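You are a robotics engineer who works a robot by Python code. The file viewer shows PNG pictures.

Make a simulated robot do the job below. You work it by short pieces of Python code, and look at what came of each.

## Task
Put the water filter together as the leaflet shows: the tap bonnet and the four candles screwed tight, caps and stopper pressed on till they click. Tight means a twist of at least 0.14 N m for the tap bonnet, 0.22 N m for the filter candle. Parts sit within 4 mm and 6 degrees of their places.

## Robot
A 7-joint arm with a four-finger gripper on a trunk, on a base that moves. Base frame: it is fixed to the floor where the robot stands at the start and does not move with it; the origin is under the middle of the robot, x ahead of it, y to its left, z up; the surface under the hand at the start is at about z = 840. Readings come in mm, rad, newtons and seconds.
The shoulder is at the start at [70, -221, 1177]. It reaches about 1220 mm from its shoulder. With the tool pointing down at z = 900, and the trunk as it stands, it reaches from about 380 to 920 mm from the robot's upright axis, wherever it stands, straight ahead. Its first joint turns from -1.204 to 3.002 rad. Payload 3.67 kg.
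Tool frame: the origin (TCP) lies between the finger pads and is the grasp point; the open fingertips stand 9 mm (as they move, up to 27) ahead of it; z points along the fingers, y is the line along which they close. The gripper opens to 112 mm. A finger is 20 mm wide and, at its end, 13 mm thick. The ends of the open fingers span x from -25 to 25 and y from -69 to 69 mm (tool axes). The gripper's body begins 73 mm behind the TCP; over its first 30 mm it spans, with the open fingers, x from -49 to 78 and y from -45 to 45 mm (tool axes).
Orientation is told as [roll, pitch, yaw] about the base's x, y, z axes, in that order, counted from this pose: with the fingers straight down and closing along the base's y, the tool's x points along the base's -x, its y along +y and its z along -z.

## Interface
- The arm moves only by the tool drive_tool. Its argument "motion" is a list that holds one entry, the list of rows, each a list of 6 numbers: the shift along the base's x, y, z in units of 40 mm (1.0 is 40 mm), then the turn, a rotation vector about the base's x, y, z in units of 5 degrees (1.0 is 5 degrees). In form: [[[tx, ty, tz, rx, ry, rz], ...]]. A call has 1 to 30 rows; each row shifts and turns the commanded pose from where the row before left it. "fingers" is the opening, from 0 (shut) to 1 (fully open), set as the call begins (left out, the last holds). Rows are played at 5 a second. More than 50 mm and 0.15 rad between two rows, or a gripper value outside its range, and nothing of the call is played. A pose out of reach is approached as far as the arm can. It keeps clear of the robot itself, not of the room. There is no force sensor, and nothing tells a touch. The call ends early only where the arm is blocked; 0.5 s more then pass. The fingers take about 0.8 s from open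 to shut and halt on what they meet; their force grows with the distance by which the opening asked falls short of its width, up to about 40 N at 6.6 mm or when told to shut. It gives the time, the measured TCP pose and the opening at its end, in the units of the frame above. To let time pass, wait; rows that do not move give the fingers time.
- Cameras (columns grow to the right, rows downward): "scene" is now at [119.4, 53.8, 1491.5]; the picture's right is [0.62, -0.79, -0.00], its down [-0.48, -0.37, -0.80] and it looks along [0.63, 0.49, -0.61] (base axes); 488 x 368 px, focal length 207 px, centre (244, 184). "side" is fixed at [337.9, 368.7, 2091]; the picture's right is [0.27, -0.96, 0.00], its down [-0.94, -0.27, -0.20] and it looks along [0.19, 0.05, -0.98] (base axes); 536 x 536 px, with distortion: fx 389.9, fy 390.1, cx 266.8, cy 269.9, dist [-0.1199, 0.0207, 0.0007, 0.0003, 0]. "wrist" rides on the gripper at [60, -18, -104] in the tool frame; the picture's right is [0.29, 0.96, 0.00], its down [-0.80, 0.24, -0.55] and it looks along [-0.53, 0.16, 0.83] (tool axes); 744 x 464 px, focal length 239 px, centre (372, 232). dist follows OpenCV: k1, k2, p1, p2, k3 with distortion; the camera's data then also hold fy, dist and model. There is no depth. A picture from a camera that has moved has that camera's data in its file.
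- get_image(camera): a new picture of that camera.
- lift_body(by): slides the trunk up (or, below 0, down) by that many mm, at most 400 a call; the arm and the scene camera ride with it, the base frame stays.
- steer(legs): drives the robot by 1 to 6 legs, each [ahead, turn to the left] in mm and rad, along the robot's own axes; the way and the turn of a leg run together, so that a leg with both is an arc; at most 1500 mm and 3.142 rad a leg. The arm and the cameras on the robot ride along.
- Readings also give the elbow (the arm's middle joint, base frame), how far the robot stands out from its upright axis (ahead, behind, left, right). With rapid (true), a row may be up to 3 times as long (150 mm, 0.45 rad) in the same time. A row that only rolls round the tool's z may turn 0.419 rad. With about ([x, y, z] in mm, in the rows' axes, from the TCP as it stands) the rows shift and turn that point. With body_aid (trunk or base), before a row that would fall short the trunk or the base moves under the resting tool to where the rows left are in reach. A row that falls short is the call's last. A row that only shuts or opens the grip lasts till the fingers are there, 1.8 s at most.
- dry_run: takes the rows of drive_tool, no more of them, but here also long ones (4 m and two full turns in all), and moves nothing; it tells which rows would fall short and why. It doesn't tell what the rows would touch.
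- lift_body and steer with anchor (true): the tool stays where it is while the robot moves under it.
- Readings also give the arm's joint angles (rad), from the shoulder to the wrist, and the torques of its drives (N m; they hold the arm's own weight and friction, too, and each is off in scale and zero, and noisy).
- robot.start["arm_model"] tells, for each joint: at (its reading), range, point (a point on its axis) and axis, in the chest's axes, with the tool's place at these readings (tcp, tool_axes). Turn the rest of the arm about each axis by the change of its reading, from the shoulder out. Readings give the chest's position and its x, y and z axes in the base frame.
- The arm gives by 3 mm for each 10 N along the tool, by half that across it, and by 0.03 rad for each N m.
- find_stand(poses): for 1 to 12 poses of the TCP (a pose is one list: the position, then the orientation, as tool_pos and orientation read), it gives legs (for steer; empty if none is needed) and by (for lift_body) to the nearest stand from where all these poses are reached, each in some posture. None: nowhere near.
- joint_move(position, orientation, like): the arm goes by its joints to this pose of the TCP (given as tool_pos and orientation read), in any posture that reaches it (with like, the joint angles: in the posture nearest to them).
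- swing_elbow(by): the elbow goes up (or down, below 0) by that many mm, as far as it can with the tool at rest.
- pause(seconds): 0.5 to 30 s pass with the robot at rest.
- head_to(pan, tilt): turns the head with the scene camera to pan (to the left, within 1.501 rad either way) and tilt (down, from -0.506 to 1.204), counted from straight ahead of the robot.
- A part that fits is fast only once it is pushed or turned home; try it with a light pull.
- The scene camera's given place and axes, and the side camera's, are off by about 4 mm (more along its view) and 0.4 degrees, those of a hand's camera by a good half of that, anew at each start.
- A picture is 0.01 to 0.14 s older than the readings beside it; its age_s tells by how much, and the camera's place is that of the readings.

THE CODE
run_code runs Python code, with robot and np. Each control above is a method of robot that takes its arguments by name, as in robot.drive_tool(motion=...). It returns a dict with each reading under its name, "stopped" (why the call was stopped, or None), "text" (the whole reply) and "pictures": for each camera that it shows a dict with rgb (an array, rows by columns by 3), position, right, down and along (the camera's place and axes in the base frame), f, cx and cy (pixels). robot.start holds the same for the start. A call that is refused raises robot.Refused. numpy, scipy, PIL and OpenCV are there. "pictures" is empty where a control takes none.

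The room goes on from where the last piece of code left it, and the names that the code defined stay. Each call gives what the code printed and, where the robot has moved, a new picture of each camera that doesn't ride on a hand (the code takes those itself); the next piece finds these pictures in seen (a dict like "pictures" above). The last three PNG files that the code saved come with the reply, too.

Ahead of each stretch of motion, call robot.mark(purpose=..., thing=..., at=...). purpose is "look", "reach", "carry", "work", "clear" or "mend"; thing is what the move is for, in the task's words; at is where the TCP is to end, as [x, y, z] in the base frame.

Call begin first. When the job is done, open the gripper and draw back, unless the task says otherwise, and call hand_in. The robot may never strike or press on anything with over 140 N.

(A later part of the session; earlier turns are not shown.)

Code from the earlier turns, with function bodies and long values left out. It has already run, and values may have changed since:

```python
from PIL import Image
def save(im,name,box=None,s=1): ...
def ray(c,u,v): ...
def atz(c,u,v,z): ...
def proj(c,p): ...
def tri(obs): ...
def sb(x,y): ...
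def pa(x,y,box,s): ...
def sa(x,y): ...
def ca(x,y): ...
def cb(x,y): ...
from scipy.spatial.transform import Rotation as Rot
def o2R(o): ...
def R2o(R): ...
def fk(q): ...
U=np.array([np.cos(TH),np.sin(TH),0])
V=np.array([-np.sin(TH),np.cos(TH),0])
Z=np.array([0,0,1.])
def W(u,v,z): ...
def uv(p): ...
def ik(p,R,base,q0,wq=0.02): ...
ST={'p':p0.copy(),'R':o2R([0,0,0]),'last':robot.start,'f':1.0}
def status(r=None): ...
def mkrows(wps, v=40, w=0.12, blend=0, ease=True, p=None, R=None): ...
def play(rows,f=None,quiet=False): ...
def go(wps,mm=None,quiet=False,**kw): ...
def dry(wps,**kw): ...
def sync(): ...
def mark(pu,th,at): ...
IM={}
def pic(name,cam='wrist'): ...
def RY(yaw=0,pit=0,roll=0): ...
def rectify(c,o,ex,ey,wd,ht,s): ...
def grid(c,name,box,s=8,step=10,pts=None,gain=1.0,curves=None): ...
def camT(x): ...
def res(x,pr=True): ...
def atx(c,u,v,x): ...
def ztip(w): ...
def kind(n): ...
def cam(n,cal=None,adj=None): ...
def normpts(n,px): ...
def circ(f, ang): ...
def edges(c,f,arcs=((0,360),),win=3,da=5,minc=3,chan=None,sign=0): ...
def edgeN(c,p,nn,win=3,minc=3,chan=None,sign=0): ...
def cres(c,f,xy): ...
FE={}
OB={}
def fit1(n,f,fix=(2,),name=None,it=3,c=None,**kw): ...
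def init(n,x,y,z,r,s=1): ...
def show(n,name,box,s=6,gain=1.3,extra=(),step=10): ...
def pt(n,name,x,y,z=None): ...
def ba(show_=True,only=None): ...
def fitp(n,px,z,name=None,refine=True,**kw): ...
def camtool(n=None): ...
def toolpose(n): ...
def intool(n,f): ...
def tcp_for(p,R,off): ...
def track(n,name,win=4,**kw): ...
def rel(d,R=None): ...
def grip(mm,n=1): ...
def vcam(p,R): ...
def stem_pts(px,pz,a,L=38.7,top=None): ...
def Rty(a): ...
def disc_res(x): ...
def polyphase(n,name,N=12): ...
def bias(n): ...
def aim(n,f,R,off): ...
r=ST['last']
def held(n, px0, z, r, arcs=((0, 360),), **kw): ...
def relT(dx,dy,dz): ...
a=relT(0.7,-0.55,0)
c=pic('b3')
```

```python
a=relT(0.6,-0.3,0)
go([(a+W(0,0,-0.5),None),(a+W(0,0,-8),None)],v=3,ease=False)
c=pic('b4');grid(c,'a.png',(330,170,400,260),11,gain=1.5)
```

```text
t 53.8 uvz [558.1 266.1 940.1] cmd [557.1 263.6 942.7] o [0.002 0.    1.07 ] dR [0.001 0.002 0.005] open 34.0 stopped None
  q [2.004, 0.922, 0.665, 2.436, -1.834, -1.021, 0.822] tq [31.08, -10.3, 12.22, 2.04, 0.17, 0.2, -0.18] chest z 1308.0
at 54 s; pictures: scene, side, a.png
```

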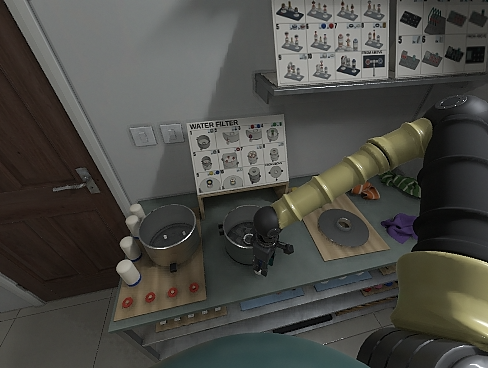

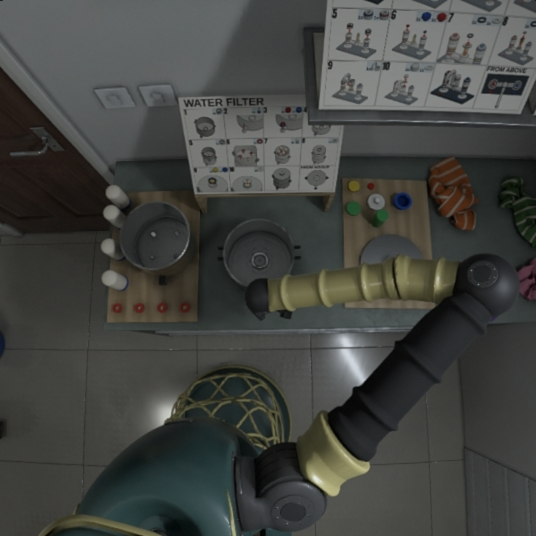

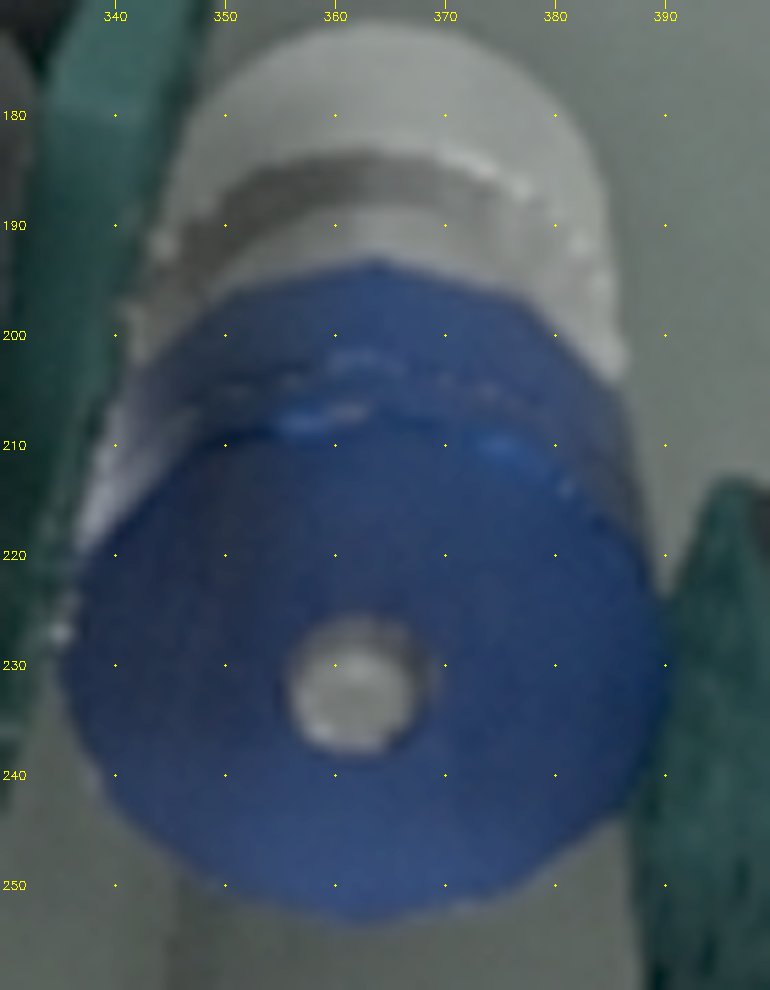

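```python
def jac(r):
    q=np.array(r['joint angles']);p,R,pts=fk(q);J=np.zeros((6,7))
    for i in range(7):
        dq=q.copy();dq[i]+=1e-5;p2,R2,_=fk(dq);J[:3,i]=(p2-p)/1e-5/1000;J[3:,i]=Rot.from_matrix(R2@R.T).as_rotvec()/1e-5
    Cx=np.array(r['chest axes']).T
    return np.vstack([Cx@J[:3],Cx@J[3:]])
SIG=np.array([1.2,.8,.6,.6,.2,.2,.1])
def force(r0,r=None):
    r=r or ST['last'];J=jac(r);dt=np.array(r['joint torques'])-np.array(r0['joint torques'])
    A=-J[:3].T/SIG[:,None];F=np.linalg.lstsq(A,dt/SIG,rcond=None)[0]
    return uv(F).round(1)
r0=ST['last']
go([(relT(0,0,-14),None)],v=4,ease=False)
print('F',force(r0))
c=pic('b5');grid(c,'a.png',(330,170,400,260),11,gain=1.5)
```

```text
t 55.0 uvz [557.6 264.6 930.5] cmd [557.1 263.6 928.7] o [ 0.    -0.002  1.07 ] dR [ 0.002 -0.001  0.005] open 34.0 stopped None
  q [1.977, 0.92, 0.667, 2.429, -1.861, -1.016, 0.831] tq [28.56, -9.52, 11.46, 1.66, -0.35, 0.87, -0.11] chest z 1307.6
F [-1.4 -2.9  6.7]
at 55 s; pictures: scene, side, a.png
```

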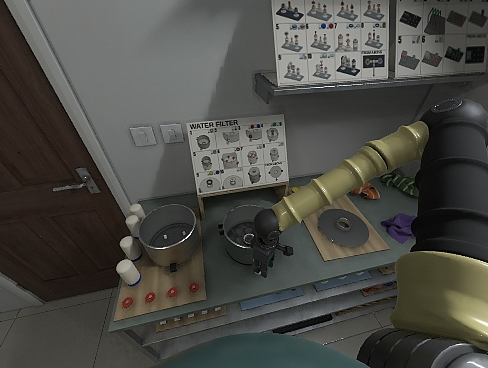

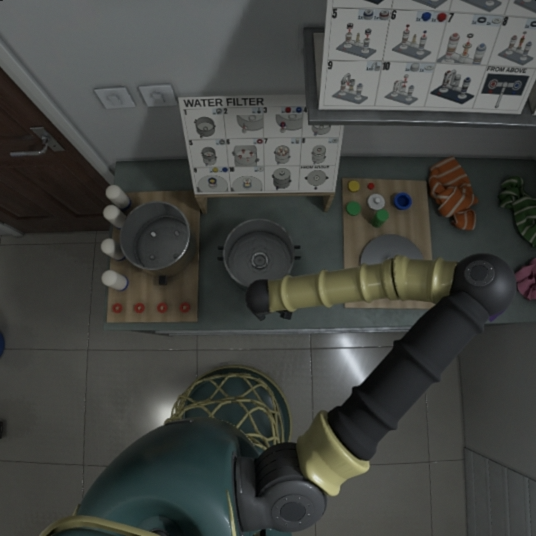

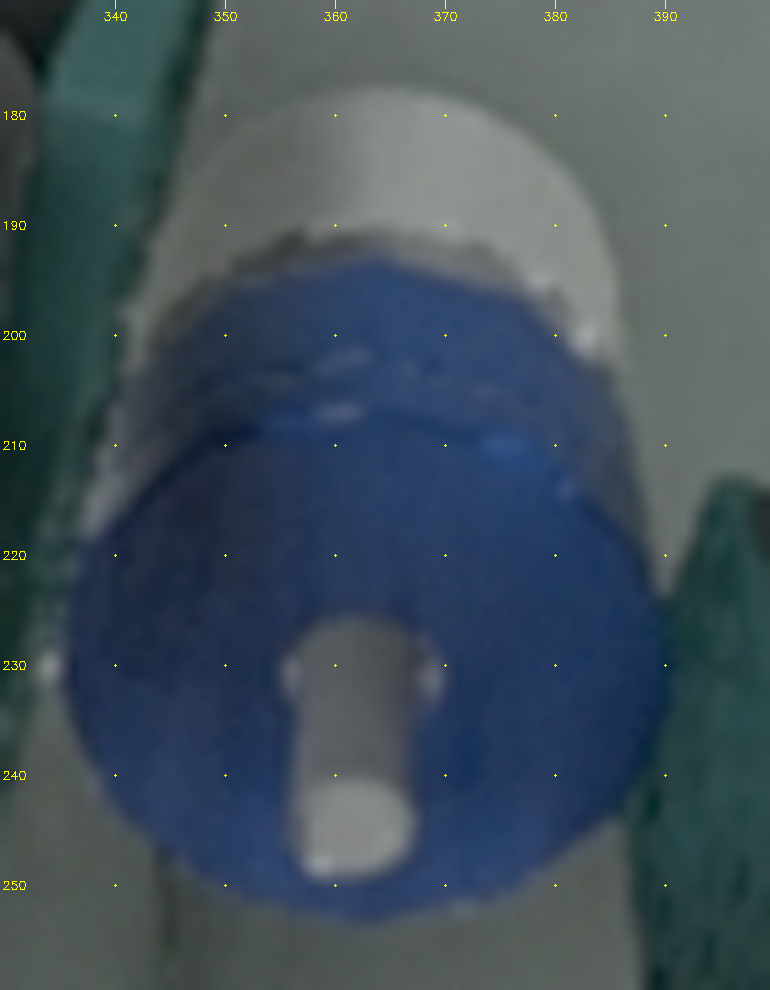

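```python
def turnrows(deg,offxy,dz=0,step=8.0,p=None,R=None):
    p=ST['p'] if p is None else p;R=ST['R'] if R is None else R
    ax=p+R@np.array([offxy[0],offxy[1],0.]);n=int(np.ceil(abs(deg)/step));rows=[];prev=p
    for i in range(1,n+1):
        Rz=Rot.from_euler('z',np.radians(deg*i/n)).as_matrix();q=ax+Rz@(p-ax)+W(0,0,dz*i/n)
        rows.append([*map(float,(q-prev)/40),0.,0.,deg/n/5]);prev=q
    return rows
mark('work','tap bonnet',ST['p'])
rows=turnrows(-88,(-16.8,-0.2),dz=-0.5)
print(robot.dry_run(motion=[rows])['text'])
play(rows);print('F',force(r0))
c=pic('b6');grid(c,'a.png',(330,170,400,260),11,gain=1.5);save(c,'b.png',None,1.5)
```

```text
every row is in reach
t 57.7 uvz [558.4 289.1 930.8] cmd [557.4 287.  928.2] o [ 0.001 -0.003 -0.466] dR [-0.    -0.003  0.005] open 34.0 stopped None
  q [1.82, 0.937, 0.855, 2.421, -1.876, -1.129, 2.386] tq [29.56, -6.6, 11.22, 1.88, -0.12, -0.28, -0.2] chest z 1309.9
F [-0.6  2.9  1.1]
at 58 s; pictures: scene, side, a.png, b.png
```

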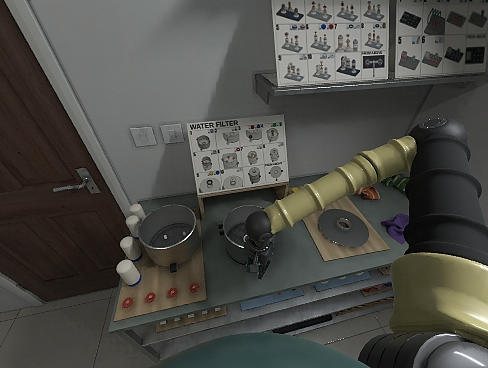

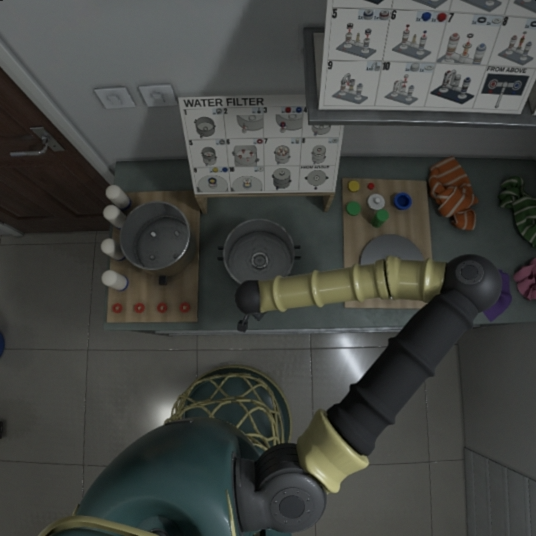

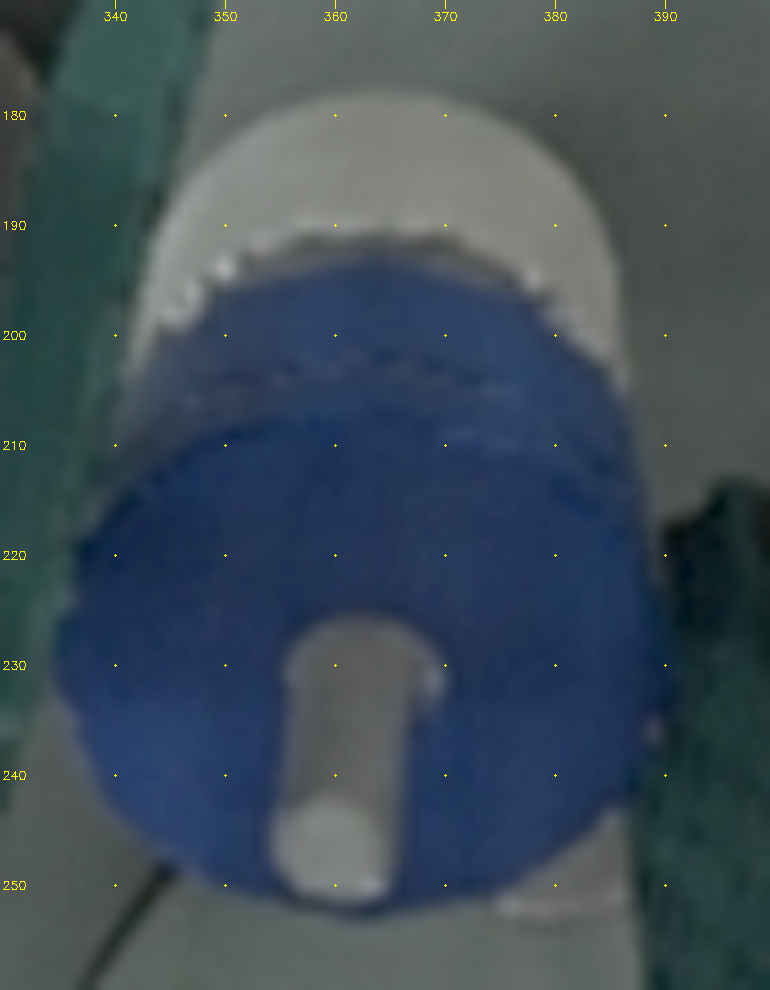

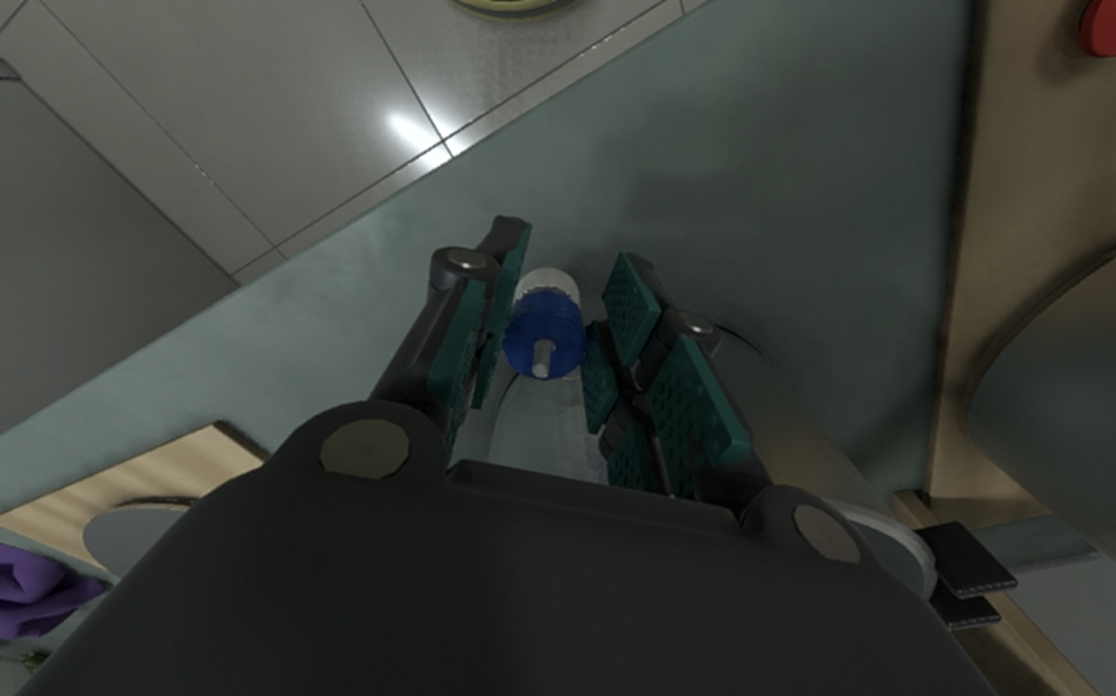

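```python
def stroke(deg,offxy,w_open,w_grip,press=2.0,sink=0.4,back=None,name=None,step=8.0):
    back=deg if back is None else back
    rows=[[0,0,0,0,0,0]]+turnrows(back,offxy,dz=press,step=8.2)
    play(rows,w_open/112,quiet=True)
    if name: pic(name+'o')
    grip(w_grip);ra=ST['last']
    if name: pic(name+'g')
    rows=turnrows(-deg,offxy,dz=-sink,step=step)
    for k in range(2): rows[k][2]-=press/2/40
    play(rows);print('F',force(ra))
    if name: pic(name)
def strip(names,box,s,fn='a.png',gain=1.5):
    Image.fromarray(np.hstack([grid(IM[n],None,box,s,gain=gain) for n in names])).save(fn)
stroke(90,(-16.8,-0.2),39,30,press=2.5,name='b7')
strip(['b7o','b7g','b7'],(330,170,400,262),8)
```

```text
t 62.1 uvz [556.9 264.6 929.5] cmd [557.5 263.2 930.7] o [-0.003 -0.009  1.103] dR [ 0.007 -0.007  0.003] open 32.8 stopped None
  q [1.977, 0.922, 0.66, 2.431, -1.878, -1.011, 0.805] tq [30.35, -9.23, 10.57, 2.54, 0.69, 0.14, -0.08] chest z 1310.4
t 65.0 uvz [556.9 288.4 928.9] cmd [557.4 287.  927.8] o [ 0.004 -0.005 -0.47 ] dR [ 0.001 -0.006  0.001] open 32.2 stopped None
  q [1.831, 0.935, 0.848, 2.426, -1.874, -1.126, 2.393] tq [28.76, -4.39, 9.98, 3.24, 0.34, -0.92, 0.0] chest z 1306.4
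F [-0.1  5.4 -2.5]
at 65 s; pictures: scene, side, a.png
```

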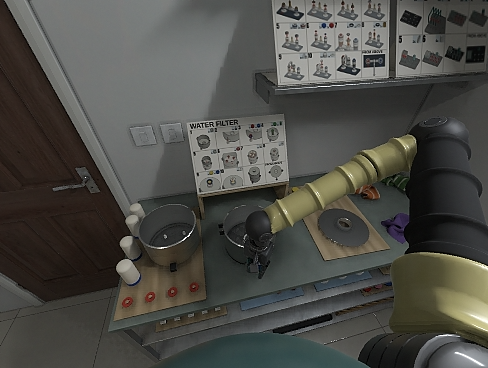

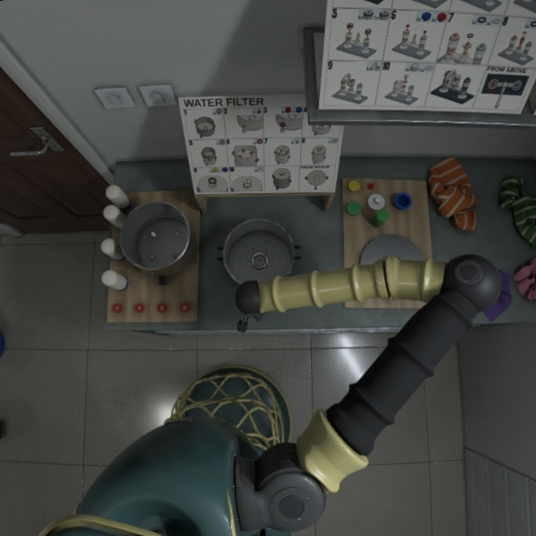

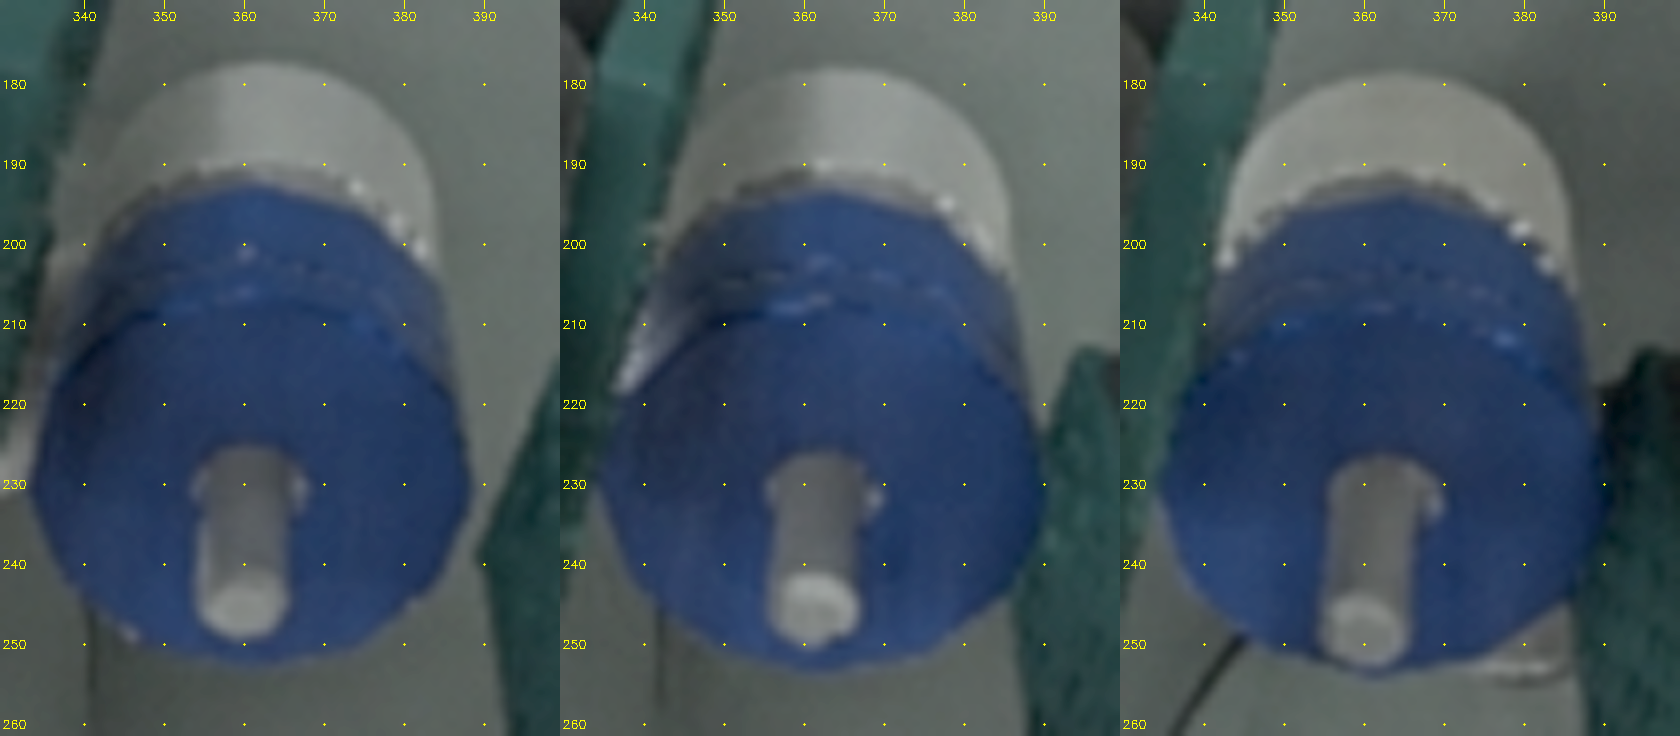

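```python
stroke(90,(-16.5,-0.2),39,30,press=1.5,sink=0.6,name='b8')
strip(['b7','b8g','b8'],(330,170,400,262),8)
```

```text
t 68.8 uvz [558.4 264.5 928.5] cmd [557.5 263.6 929.3] o [ 0.002 -0.006  1.096] dR [ 0.006 -0.001 -0.004] open 33.8 stopped None
  q [1.976, 0.92, 0.663, 2.428, -1.868, -1.009, 0.805] tq [29.61, -8.93, 9.62, 3.64, 0.49, -0.04, -0.17] chest z 1307.1
t 71.6 uvz [556.8 288.5 927.8] cmd [557.4 287.  927.2] o [ 0.003 -0.006 -0.464] dR [-0.    -0.007  0.007] open 33.8 stopped None
  q [1.813, 0.941, 0.857, 2.423, -1.887, -1.127, 2.388] tq [29.98, -4.85, 10.21, 1.75, 0.2, -1.15, -0.21] chest z 1308.5
F [-2.3  5.5 -3.4]
at 72 s; pictures: scene, side, a.png
```

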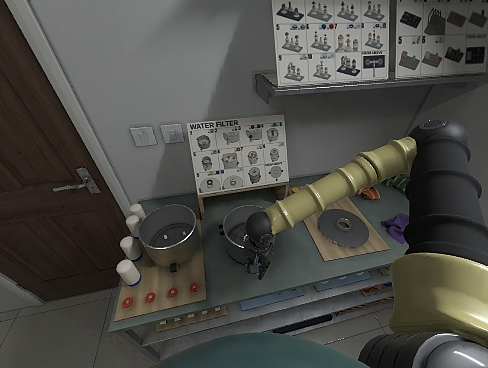

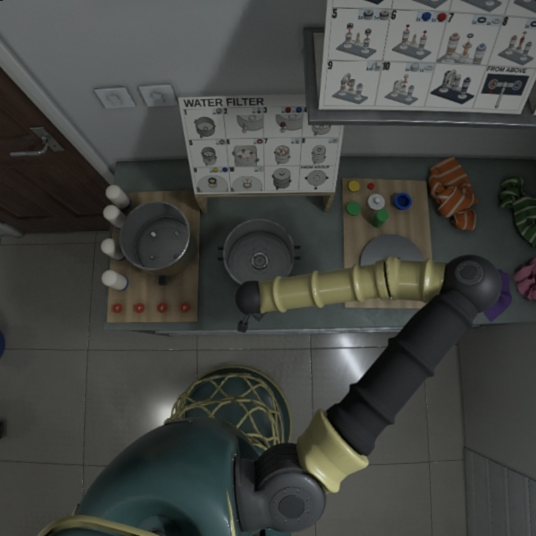

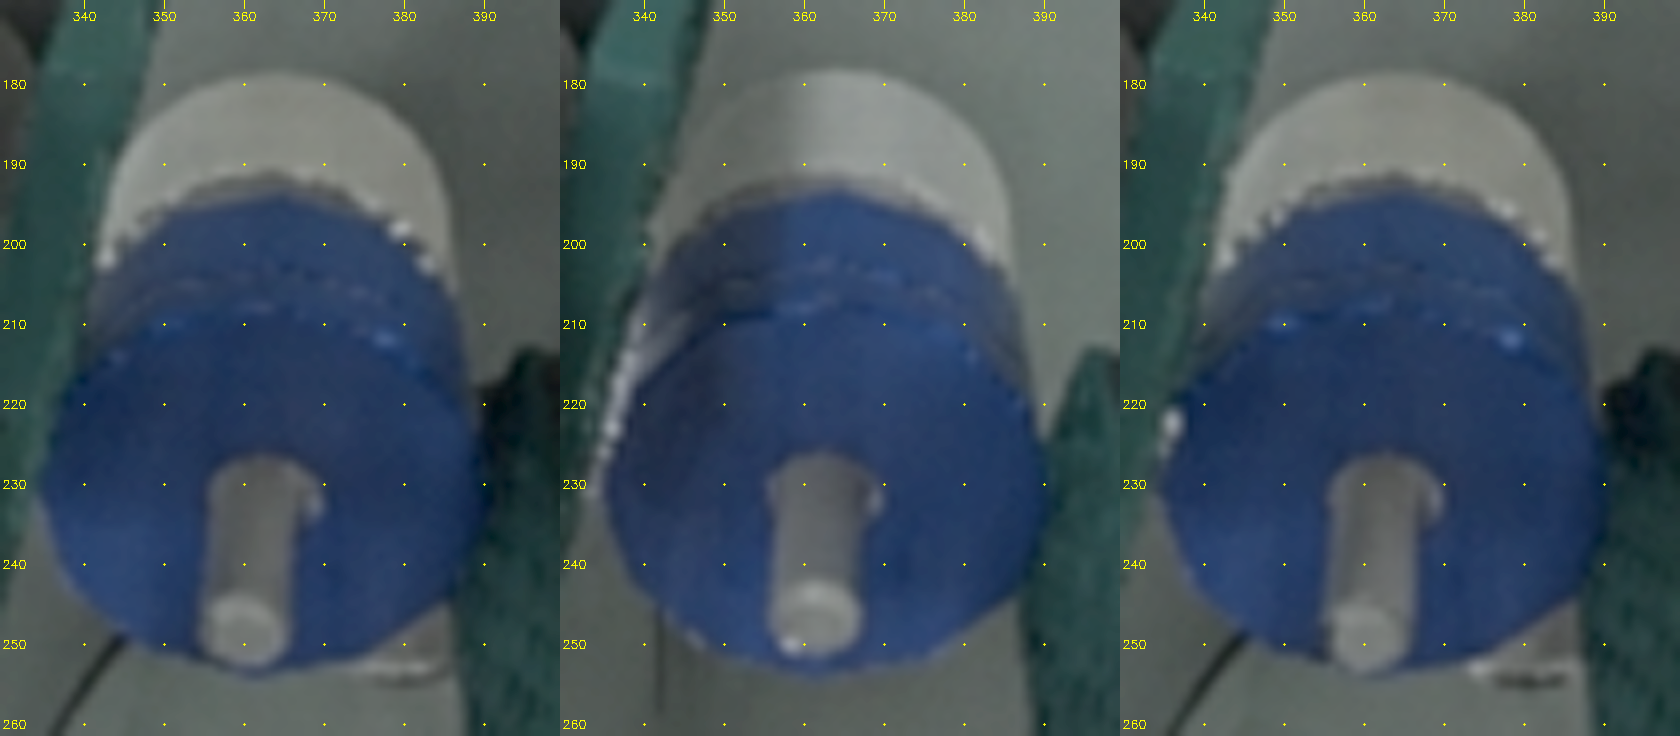

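```python
def stroke(deg,offxy,w_open,w_grip,press=2.0,sink=0.4,back=None,name=None,step=8.0,offb=None):
    back=deg if back is None else back
    rows=[[0,0,0,0,0,0]]+turnrows(back,offb or offxy,dz=press,step=8.2)
    play(rows,w_open/112,quiet=True)
    if name: pic(name+'o')
    grip(w_grip);ra=ST['last']
    if name: pic(name+'g')
    rows=turnrows(-deg,offxy,dz=-sink,step=step)
    for k in range(2): rows[k][2]-=press/2/40
    play(rows);print('F',force(ra))
    if name: pic(name)
stroke(90,(-17.1,-0.2),39,30,press=1.0,sink=0.8,name='b9',offb=(-16.5,-0.2))
strip(['b8','b9g','b9'],(330,170,400,262),8)
```

```text
t 75.2 uvz [556.5 264.6 927.3] cmd [557.5 263.6 928.2] o [ 0.003 -0.005  1.097] dR [ 0.006  0.    -0.003] open 32.2 stopped None
  q [1.967, 0.923, 0.668, 2.428, -1.869, -1.012, 0.803] tq [31.42, -10.6, 12.16, 0.83, -0.32, 0.77, -0.04] chest z 1308.6
t 78.0 uvz [556.2 289.4 927. ] cmd [557.4 287.8 926.4] o [ 0.001 -0.009 -0.473] dR [-0.003 -0.008 -0.002] open 32.2 stopped None
  q [1.808, 0.935, 0.862, 2.423, -1.885, -1.134, 2.398] tq [28.92, -4.64, 10.54, 0.93, -0.54, -0.48, -0.1] chest z 1309.0
F [ 0.   6.6 -0.3]
at 78 s; pictures: scene, side, a.png
```

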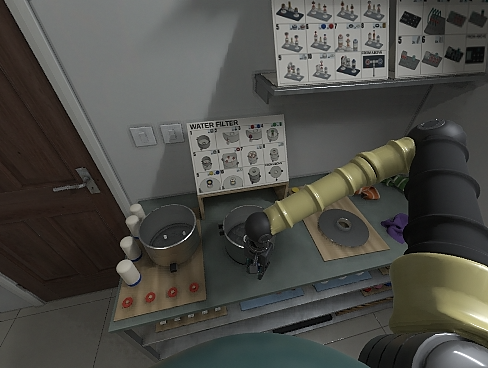

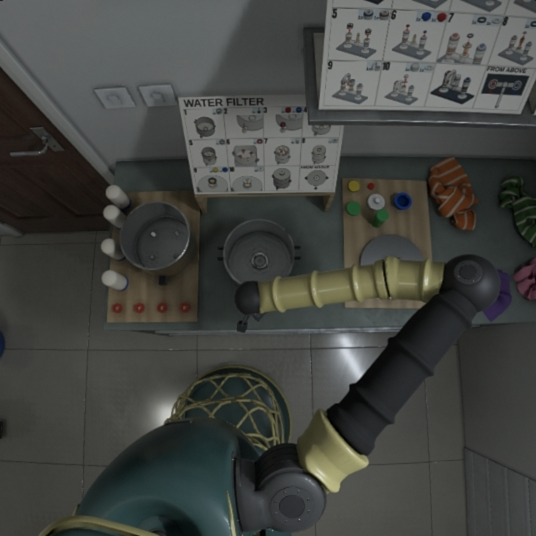

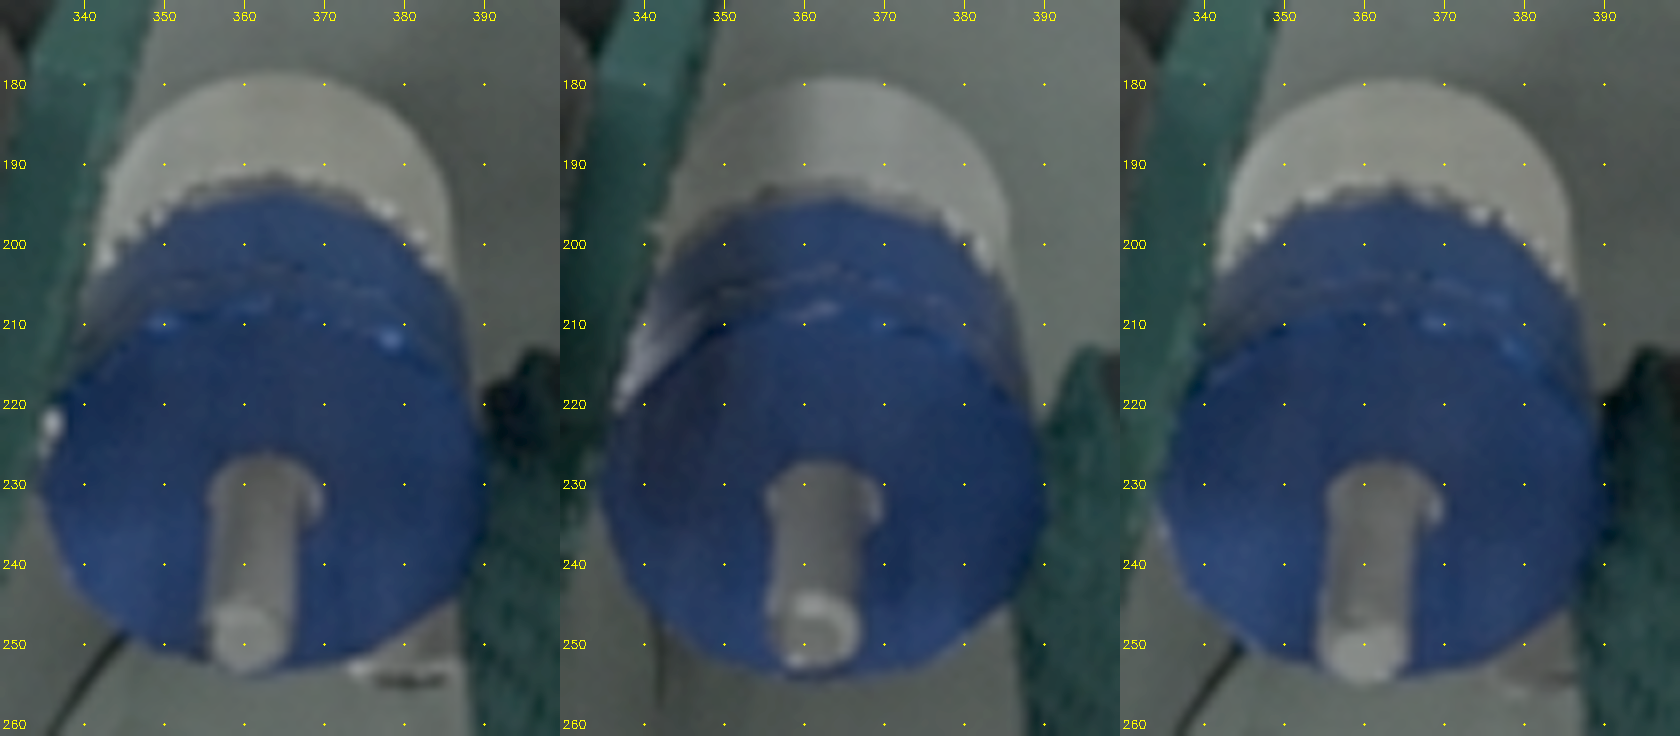

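```python
stroke(90,(-17.1,-0.2),39,30,press=1.0,sink=0.6,name='b10')
strip(['b9','b10g','b10'],(330,170,400,262),8)
```

```text
t 81.8 uvz [556.  265.  927.1] cmd [557.5 263.6 927.4] o [ 0.001 -0.004  1.101] dR [ 0.004 -0.001  0.001] open 34.0 stopped None
  q [1.976, 0.916, 0.66, 2.428, -1.869, -1.007, 0.803] tq [31.08, -8.84, 11.23, 0.81, 0.32, -0.19, -0.11] chest z 1307.9
t 84.6 uvz [556.4 290.1 926.5] cmd [557.4 287.8 925.8] o [ 0.001  0.002 -0.472] dR [ 0.002  0.001 -0.001] open 34.0 stopped None
  q [1.817, 0.941, 0.86, 2.423, -1.874, -1.129, 2.388] tq [28.95, -6.28, 10.7, 1.17, -0.04, -0.72, -0.04] chest z 1304.1
F [-0.3  2.6  0.3]
at 85 s; pictures: scene, side, a.png
```

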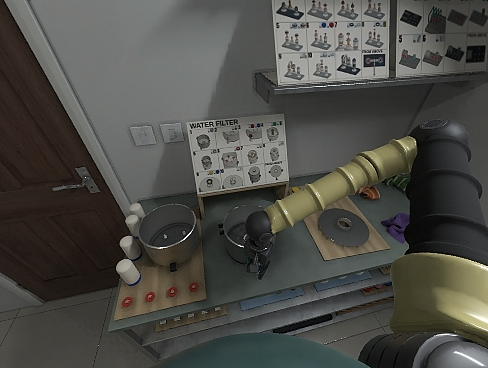

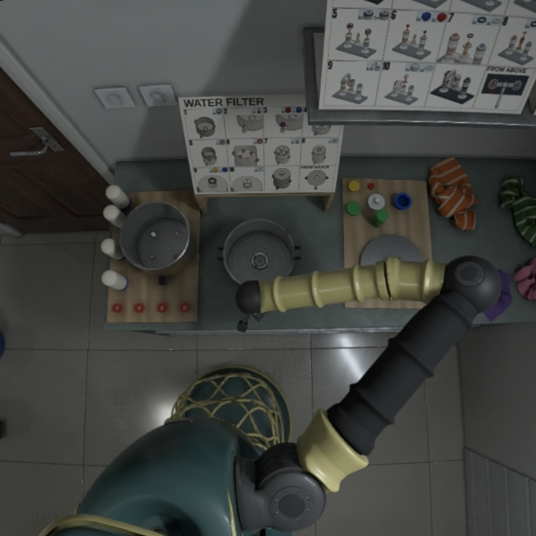

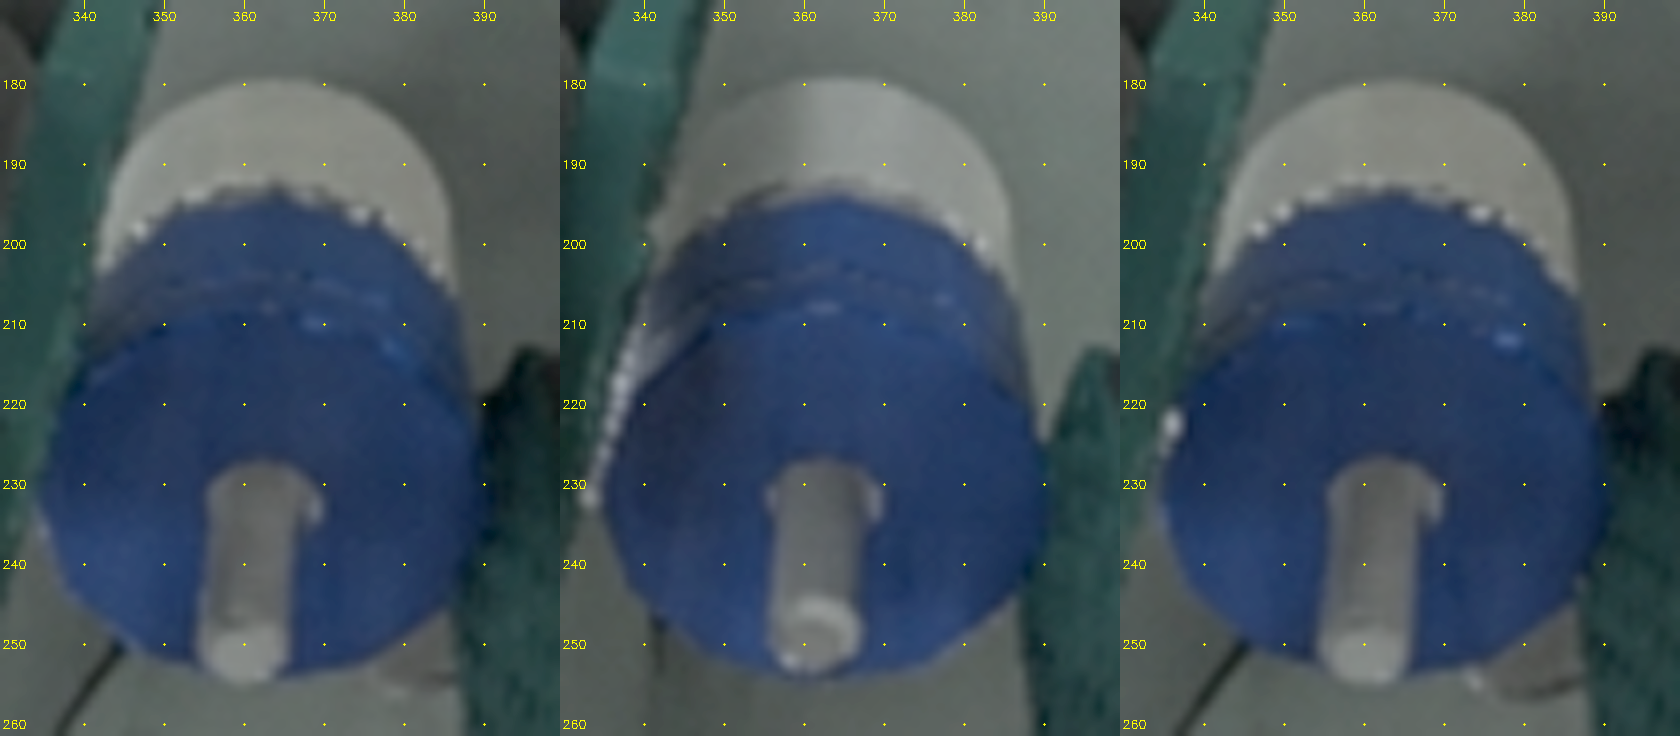

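```python
stroke(90,(-17.1,-0.2),39,30,press=1.0,sink=0.6,name='b11')
strip(['b10','b11g','b11'],(330,170,400,262),8)
```

```text
t 88.3 uvz [557.3 265.2 924.9] cmd [557.5 263.6 926.8] o [ 0.002 -0.004  1.096] dR [ 0.004 -0.    -0.004] open 32.3 stopped None
  q [1.969, 0.922, 0.668, 2.428, -1.869, -1.016, 0.803] tq [30.59, -9.66, 11.1, 2.91, -0.19, 0.72, -0.02] chest z 1305.4
t 91.1 uvz [557.7 289.1 925.6] cmd [557.4 287.8 925.2] o [-0.002 -0.005 -0.476] dR [-0.004 -0.004 -0.005] open 32.3 stopped None
  q [1.796, 0.939, 0.869, 2.417, -1.888, -1.138, 2.396] tq [31.41, -4.55, 12.3, 1.8, 0.0, -0.48, -0.15] chest z 1309.4
F [-0.7  6.3 -6.7]
at 91 s; pictures: scene, side, a.png
```

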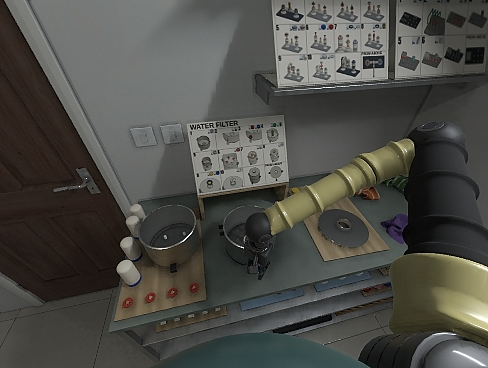

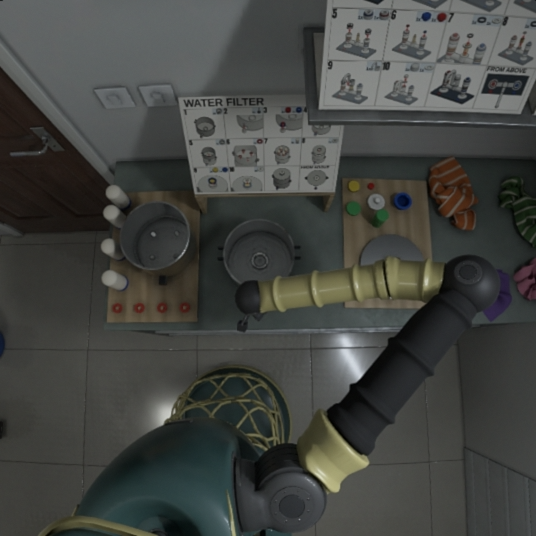

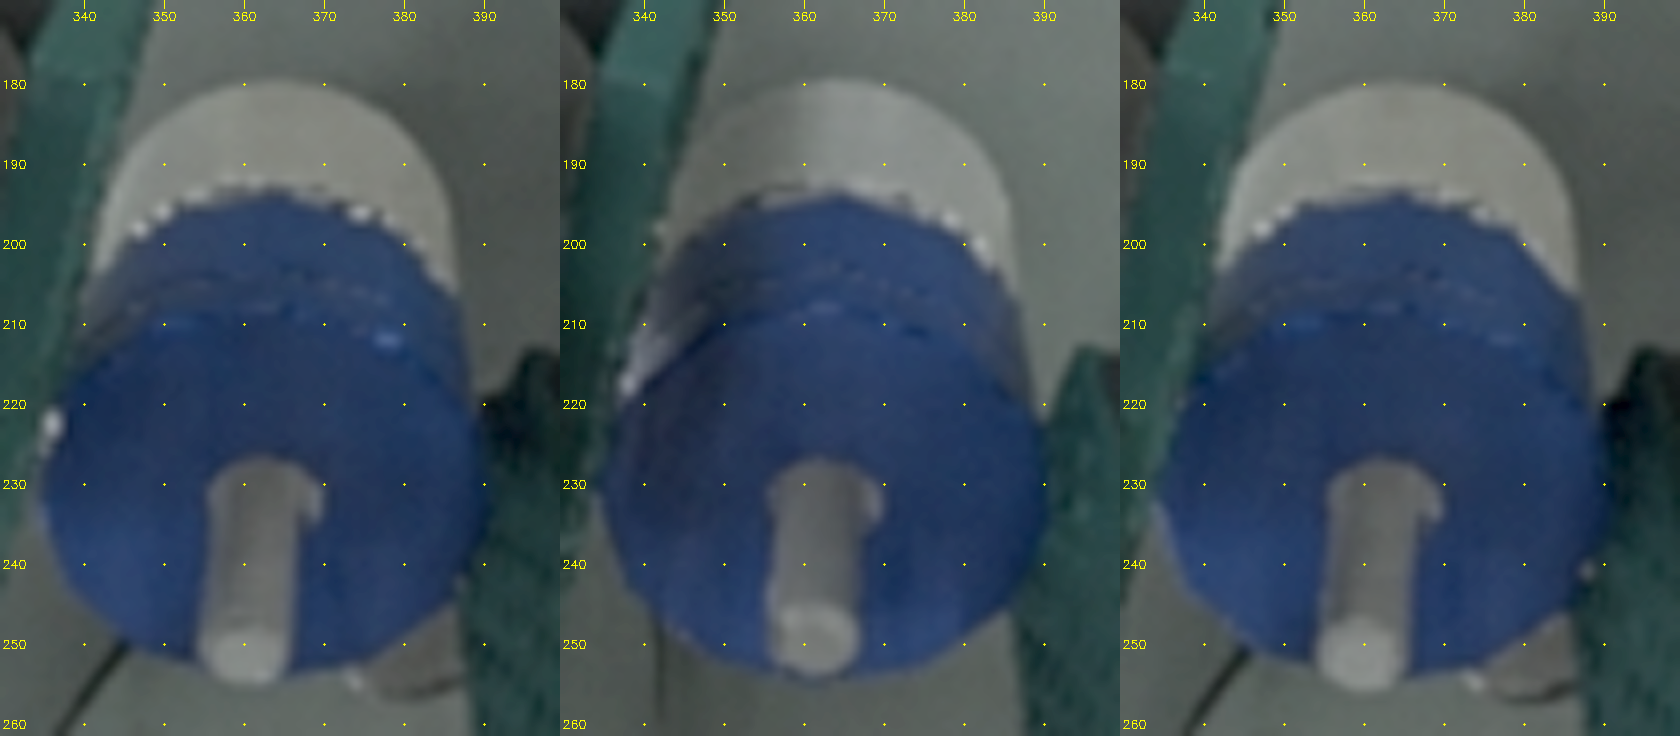

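```python
stroke(90,(-17.1,-0.2),39,30,press=1.0,sink=0.5,name='b12')
strip(['b11','b12g','b12'],(330,170,400,262),8)
```

```text
t 95.0 uvz [558.2 263.6 924.7] cmd [557.5 263.6 926.2] o [ 0.002 -0.004  1.101] dR [ 0.004 -0.     0.001] open 34.0 stopped None
  q [1.96, 0.923, 0.67, 2.424, -1.878, -1.014, 0.799] tq [32.07, -9.39, 13.68, 1.46, -0.11, 0.7, -0.15] chest z 1309.3
t 97.8 uvz [558.3 288.1 924.7] cmd [557.4 287.8 924.7] o [ 0.004  0.002 -0.477] dR [ 0.004 -0.    -0.006] open 34.0 stopped None
  q [1.803, 0.941, 0.859, 2.416, -1.888, -1.124, 2.395] tq [31.74, -6.49, 12.84, 2.14, 0.16, 0.25, -0.4] chest z 1311.0
F [ 1.4  2.9 -1.3]
at 98 s; pictures: scene, side, a.png
```

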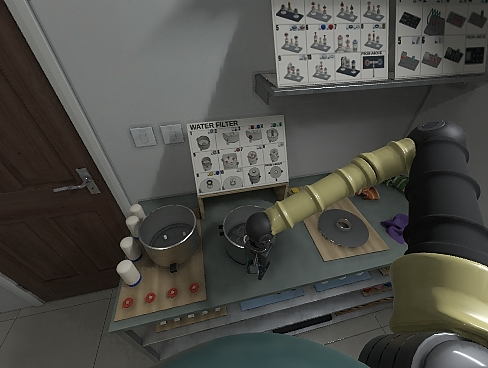

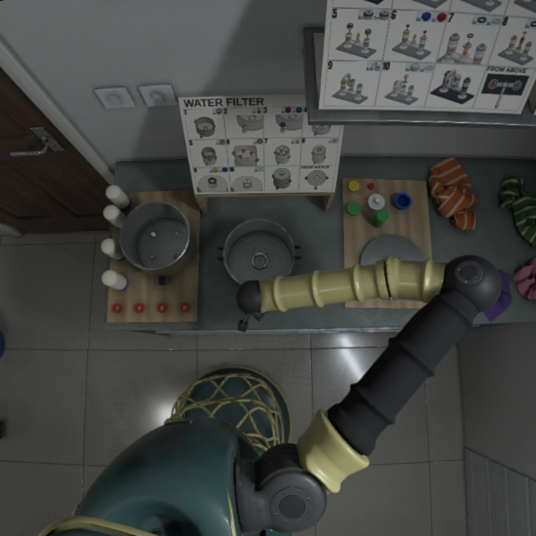

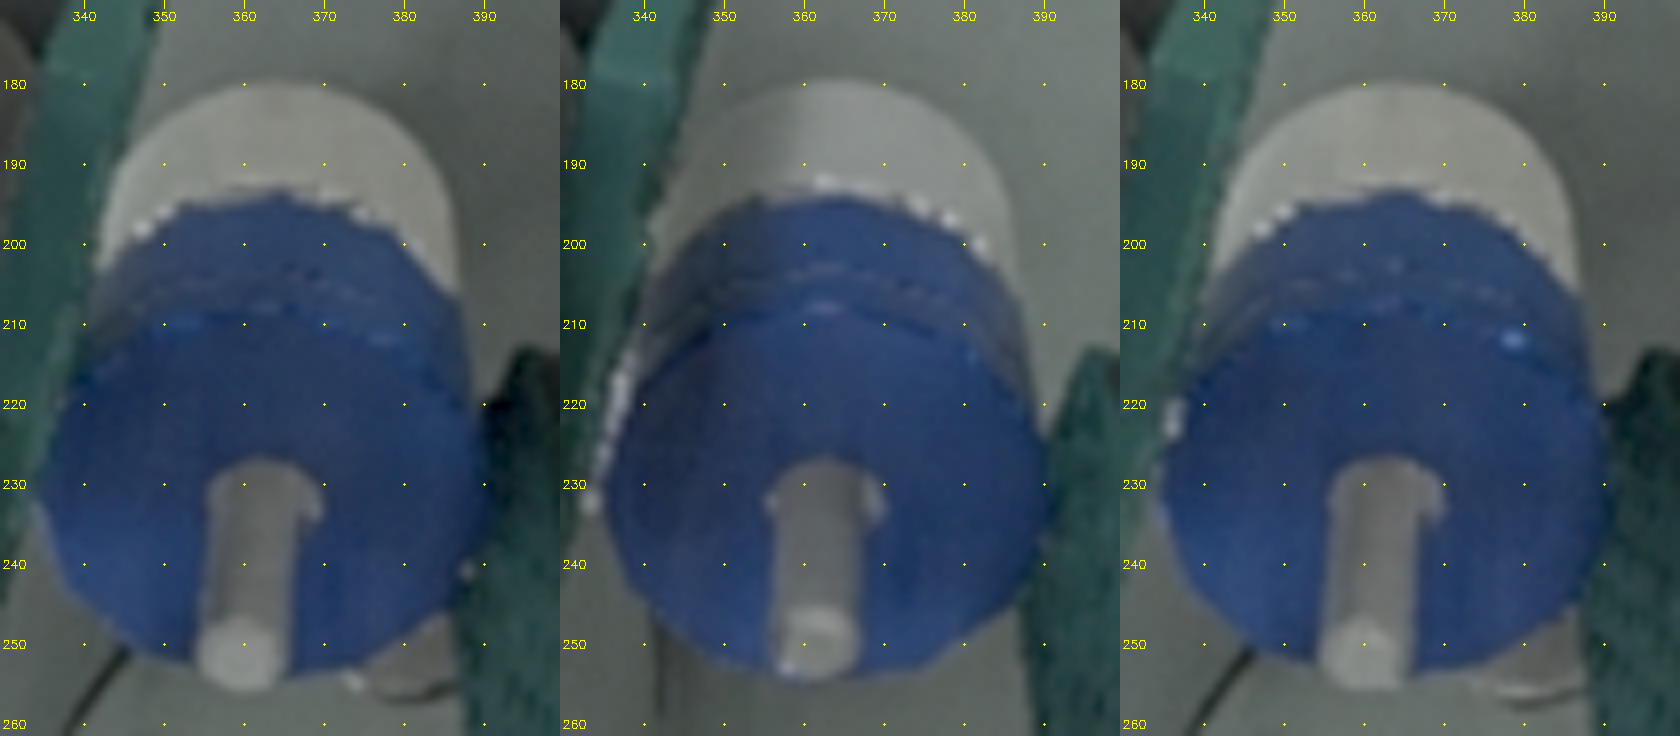

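```python
stroke(90,(-17.1,-0.2),39,30,press=1.0,sink=0.5,name='b13')
strip(['b12','b13g','b13'],(330,170,400,262),8)
```

```text
t 101.4 uvz [558.1 264.6 926. ] cmd [557.5 263.6 925.7] o [ 0.004 -0.003  1.098] dR [ 0.004  0.002 -0.002] open 32.6 stopped None
  q [1.976, 0.922, 0.661, 2.426, -1.864, -1.007, 0.798] tq [29.47, -9.96, 12.92, 2.44, -0.15, 0.64, -0.14] chest z 1305.6
t 104.2 uvz [558.  288.1 924.5] cmd [557.4 287.8 924.2] o [-0.002 -0.008 -0.476] dR [-0.005 -0.006 -0.005] open 32.6 stopped None
  q [1.803, 0.937, 0.862, 2.417, -1.888, -1.134, 2.396] tq [29.55, -4.55, 13.1, 1.34, -0.58, 0.36, -0.12] chest z 1309.1
F [-2.   2.6 -0.9]
at 104 s; pictures: scene, side, a.png
```

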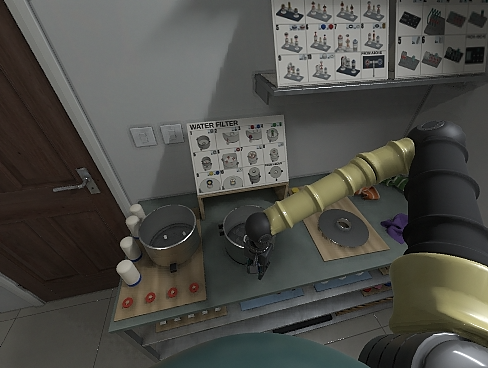

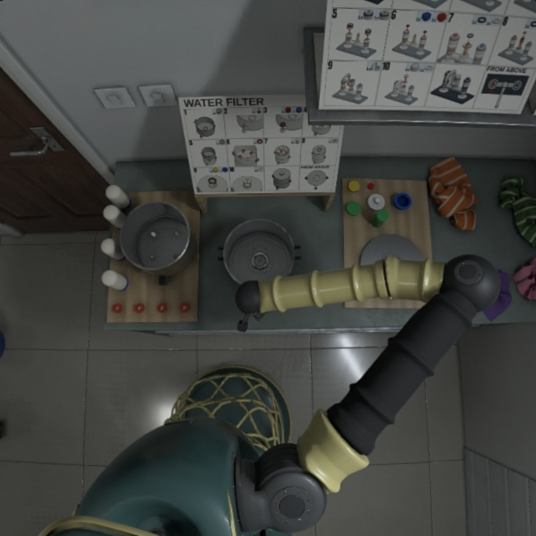

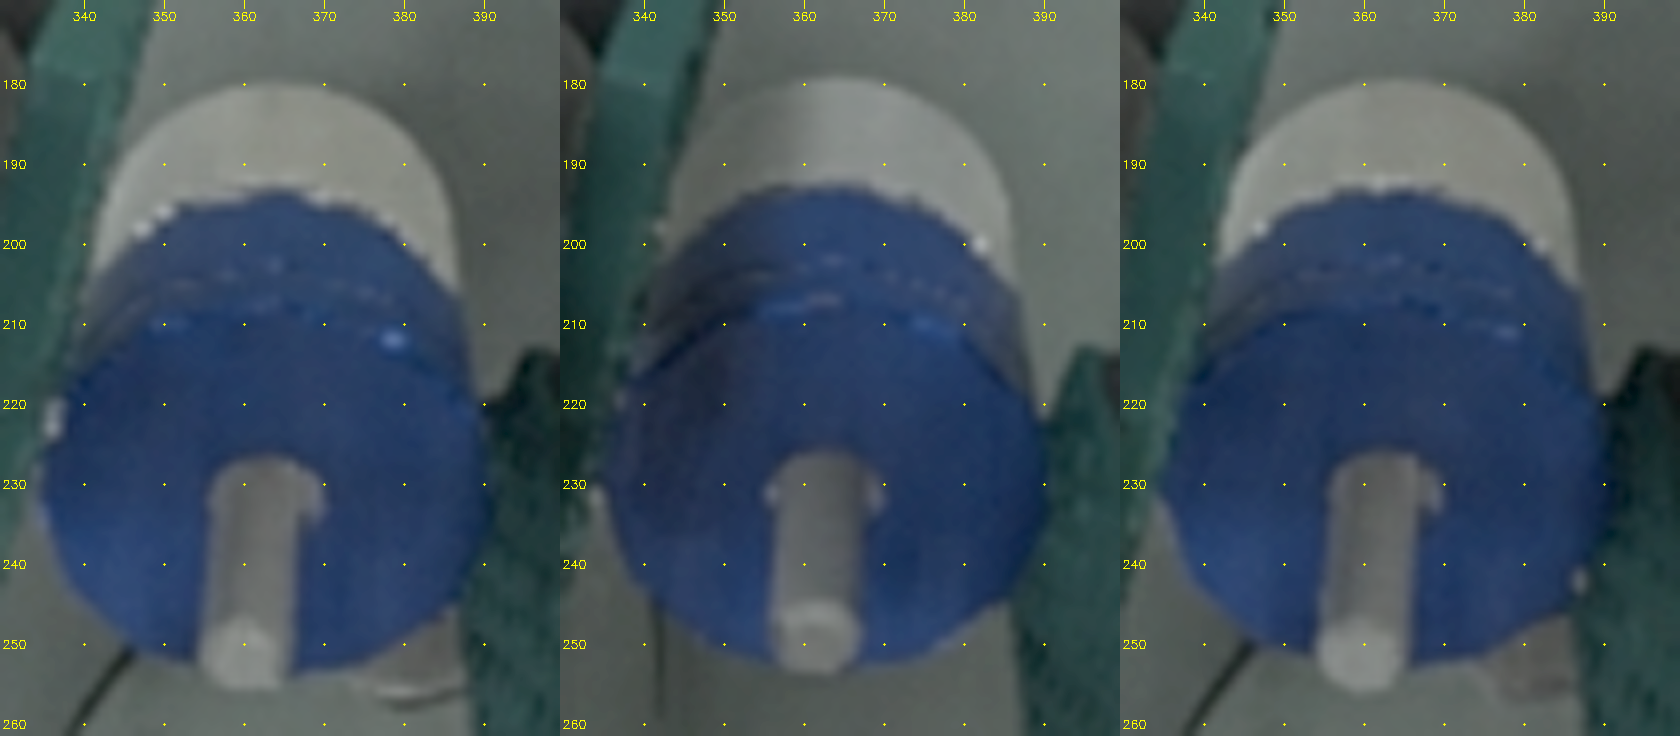

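```python
stroke(90,(-17.1,-0.2),39,30,press=0.8,sink=0.6,name='b14')
strip(['b13','b14g','b14'],(330,170,400,262),8)
```

```text
t 108.0 uvz [559.6 263.7 925.8] cmd [557.5 263.6 925. ] o [ 0.003 -0.004  1.098] dR [ 0.005  0.001 -0.002] open 34.0 stopped None
  q [1.958, 0.929, 0.679, 2.424, -1.869, -1.021, 0.796] tq [32.45, -8.85, 11.58, 1.73, 0.2, -0.2, -0.33] chest z 1308.6
t 111.0 uvz [558.1 287.3 925.5] cmd [557.4 287.8 923.6] o [-0.003 -0.009 -0.474] dR [-0.007 -0.007 -0.003] open 34.0 stopped None
  q [1.806, 0.939, 0.864, 2.419, -1.885, -1.138, 2.396] tq [31.93, -5.62, 12.1, 2.38, -0.25, 0.64, -0.17] chest z 1307.3
F [-0.8 -2.6  1. ]
at 111 s; pictures: scene, side, a.png
```

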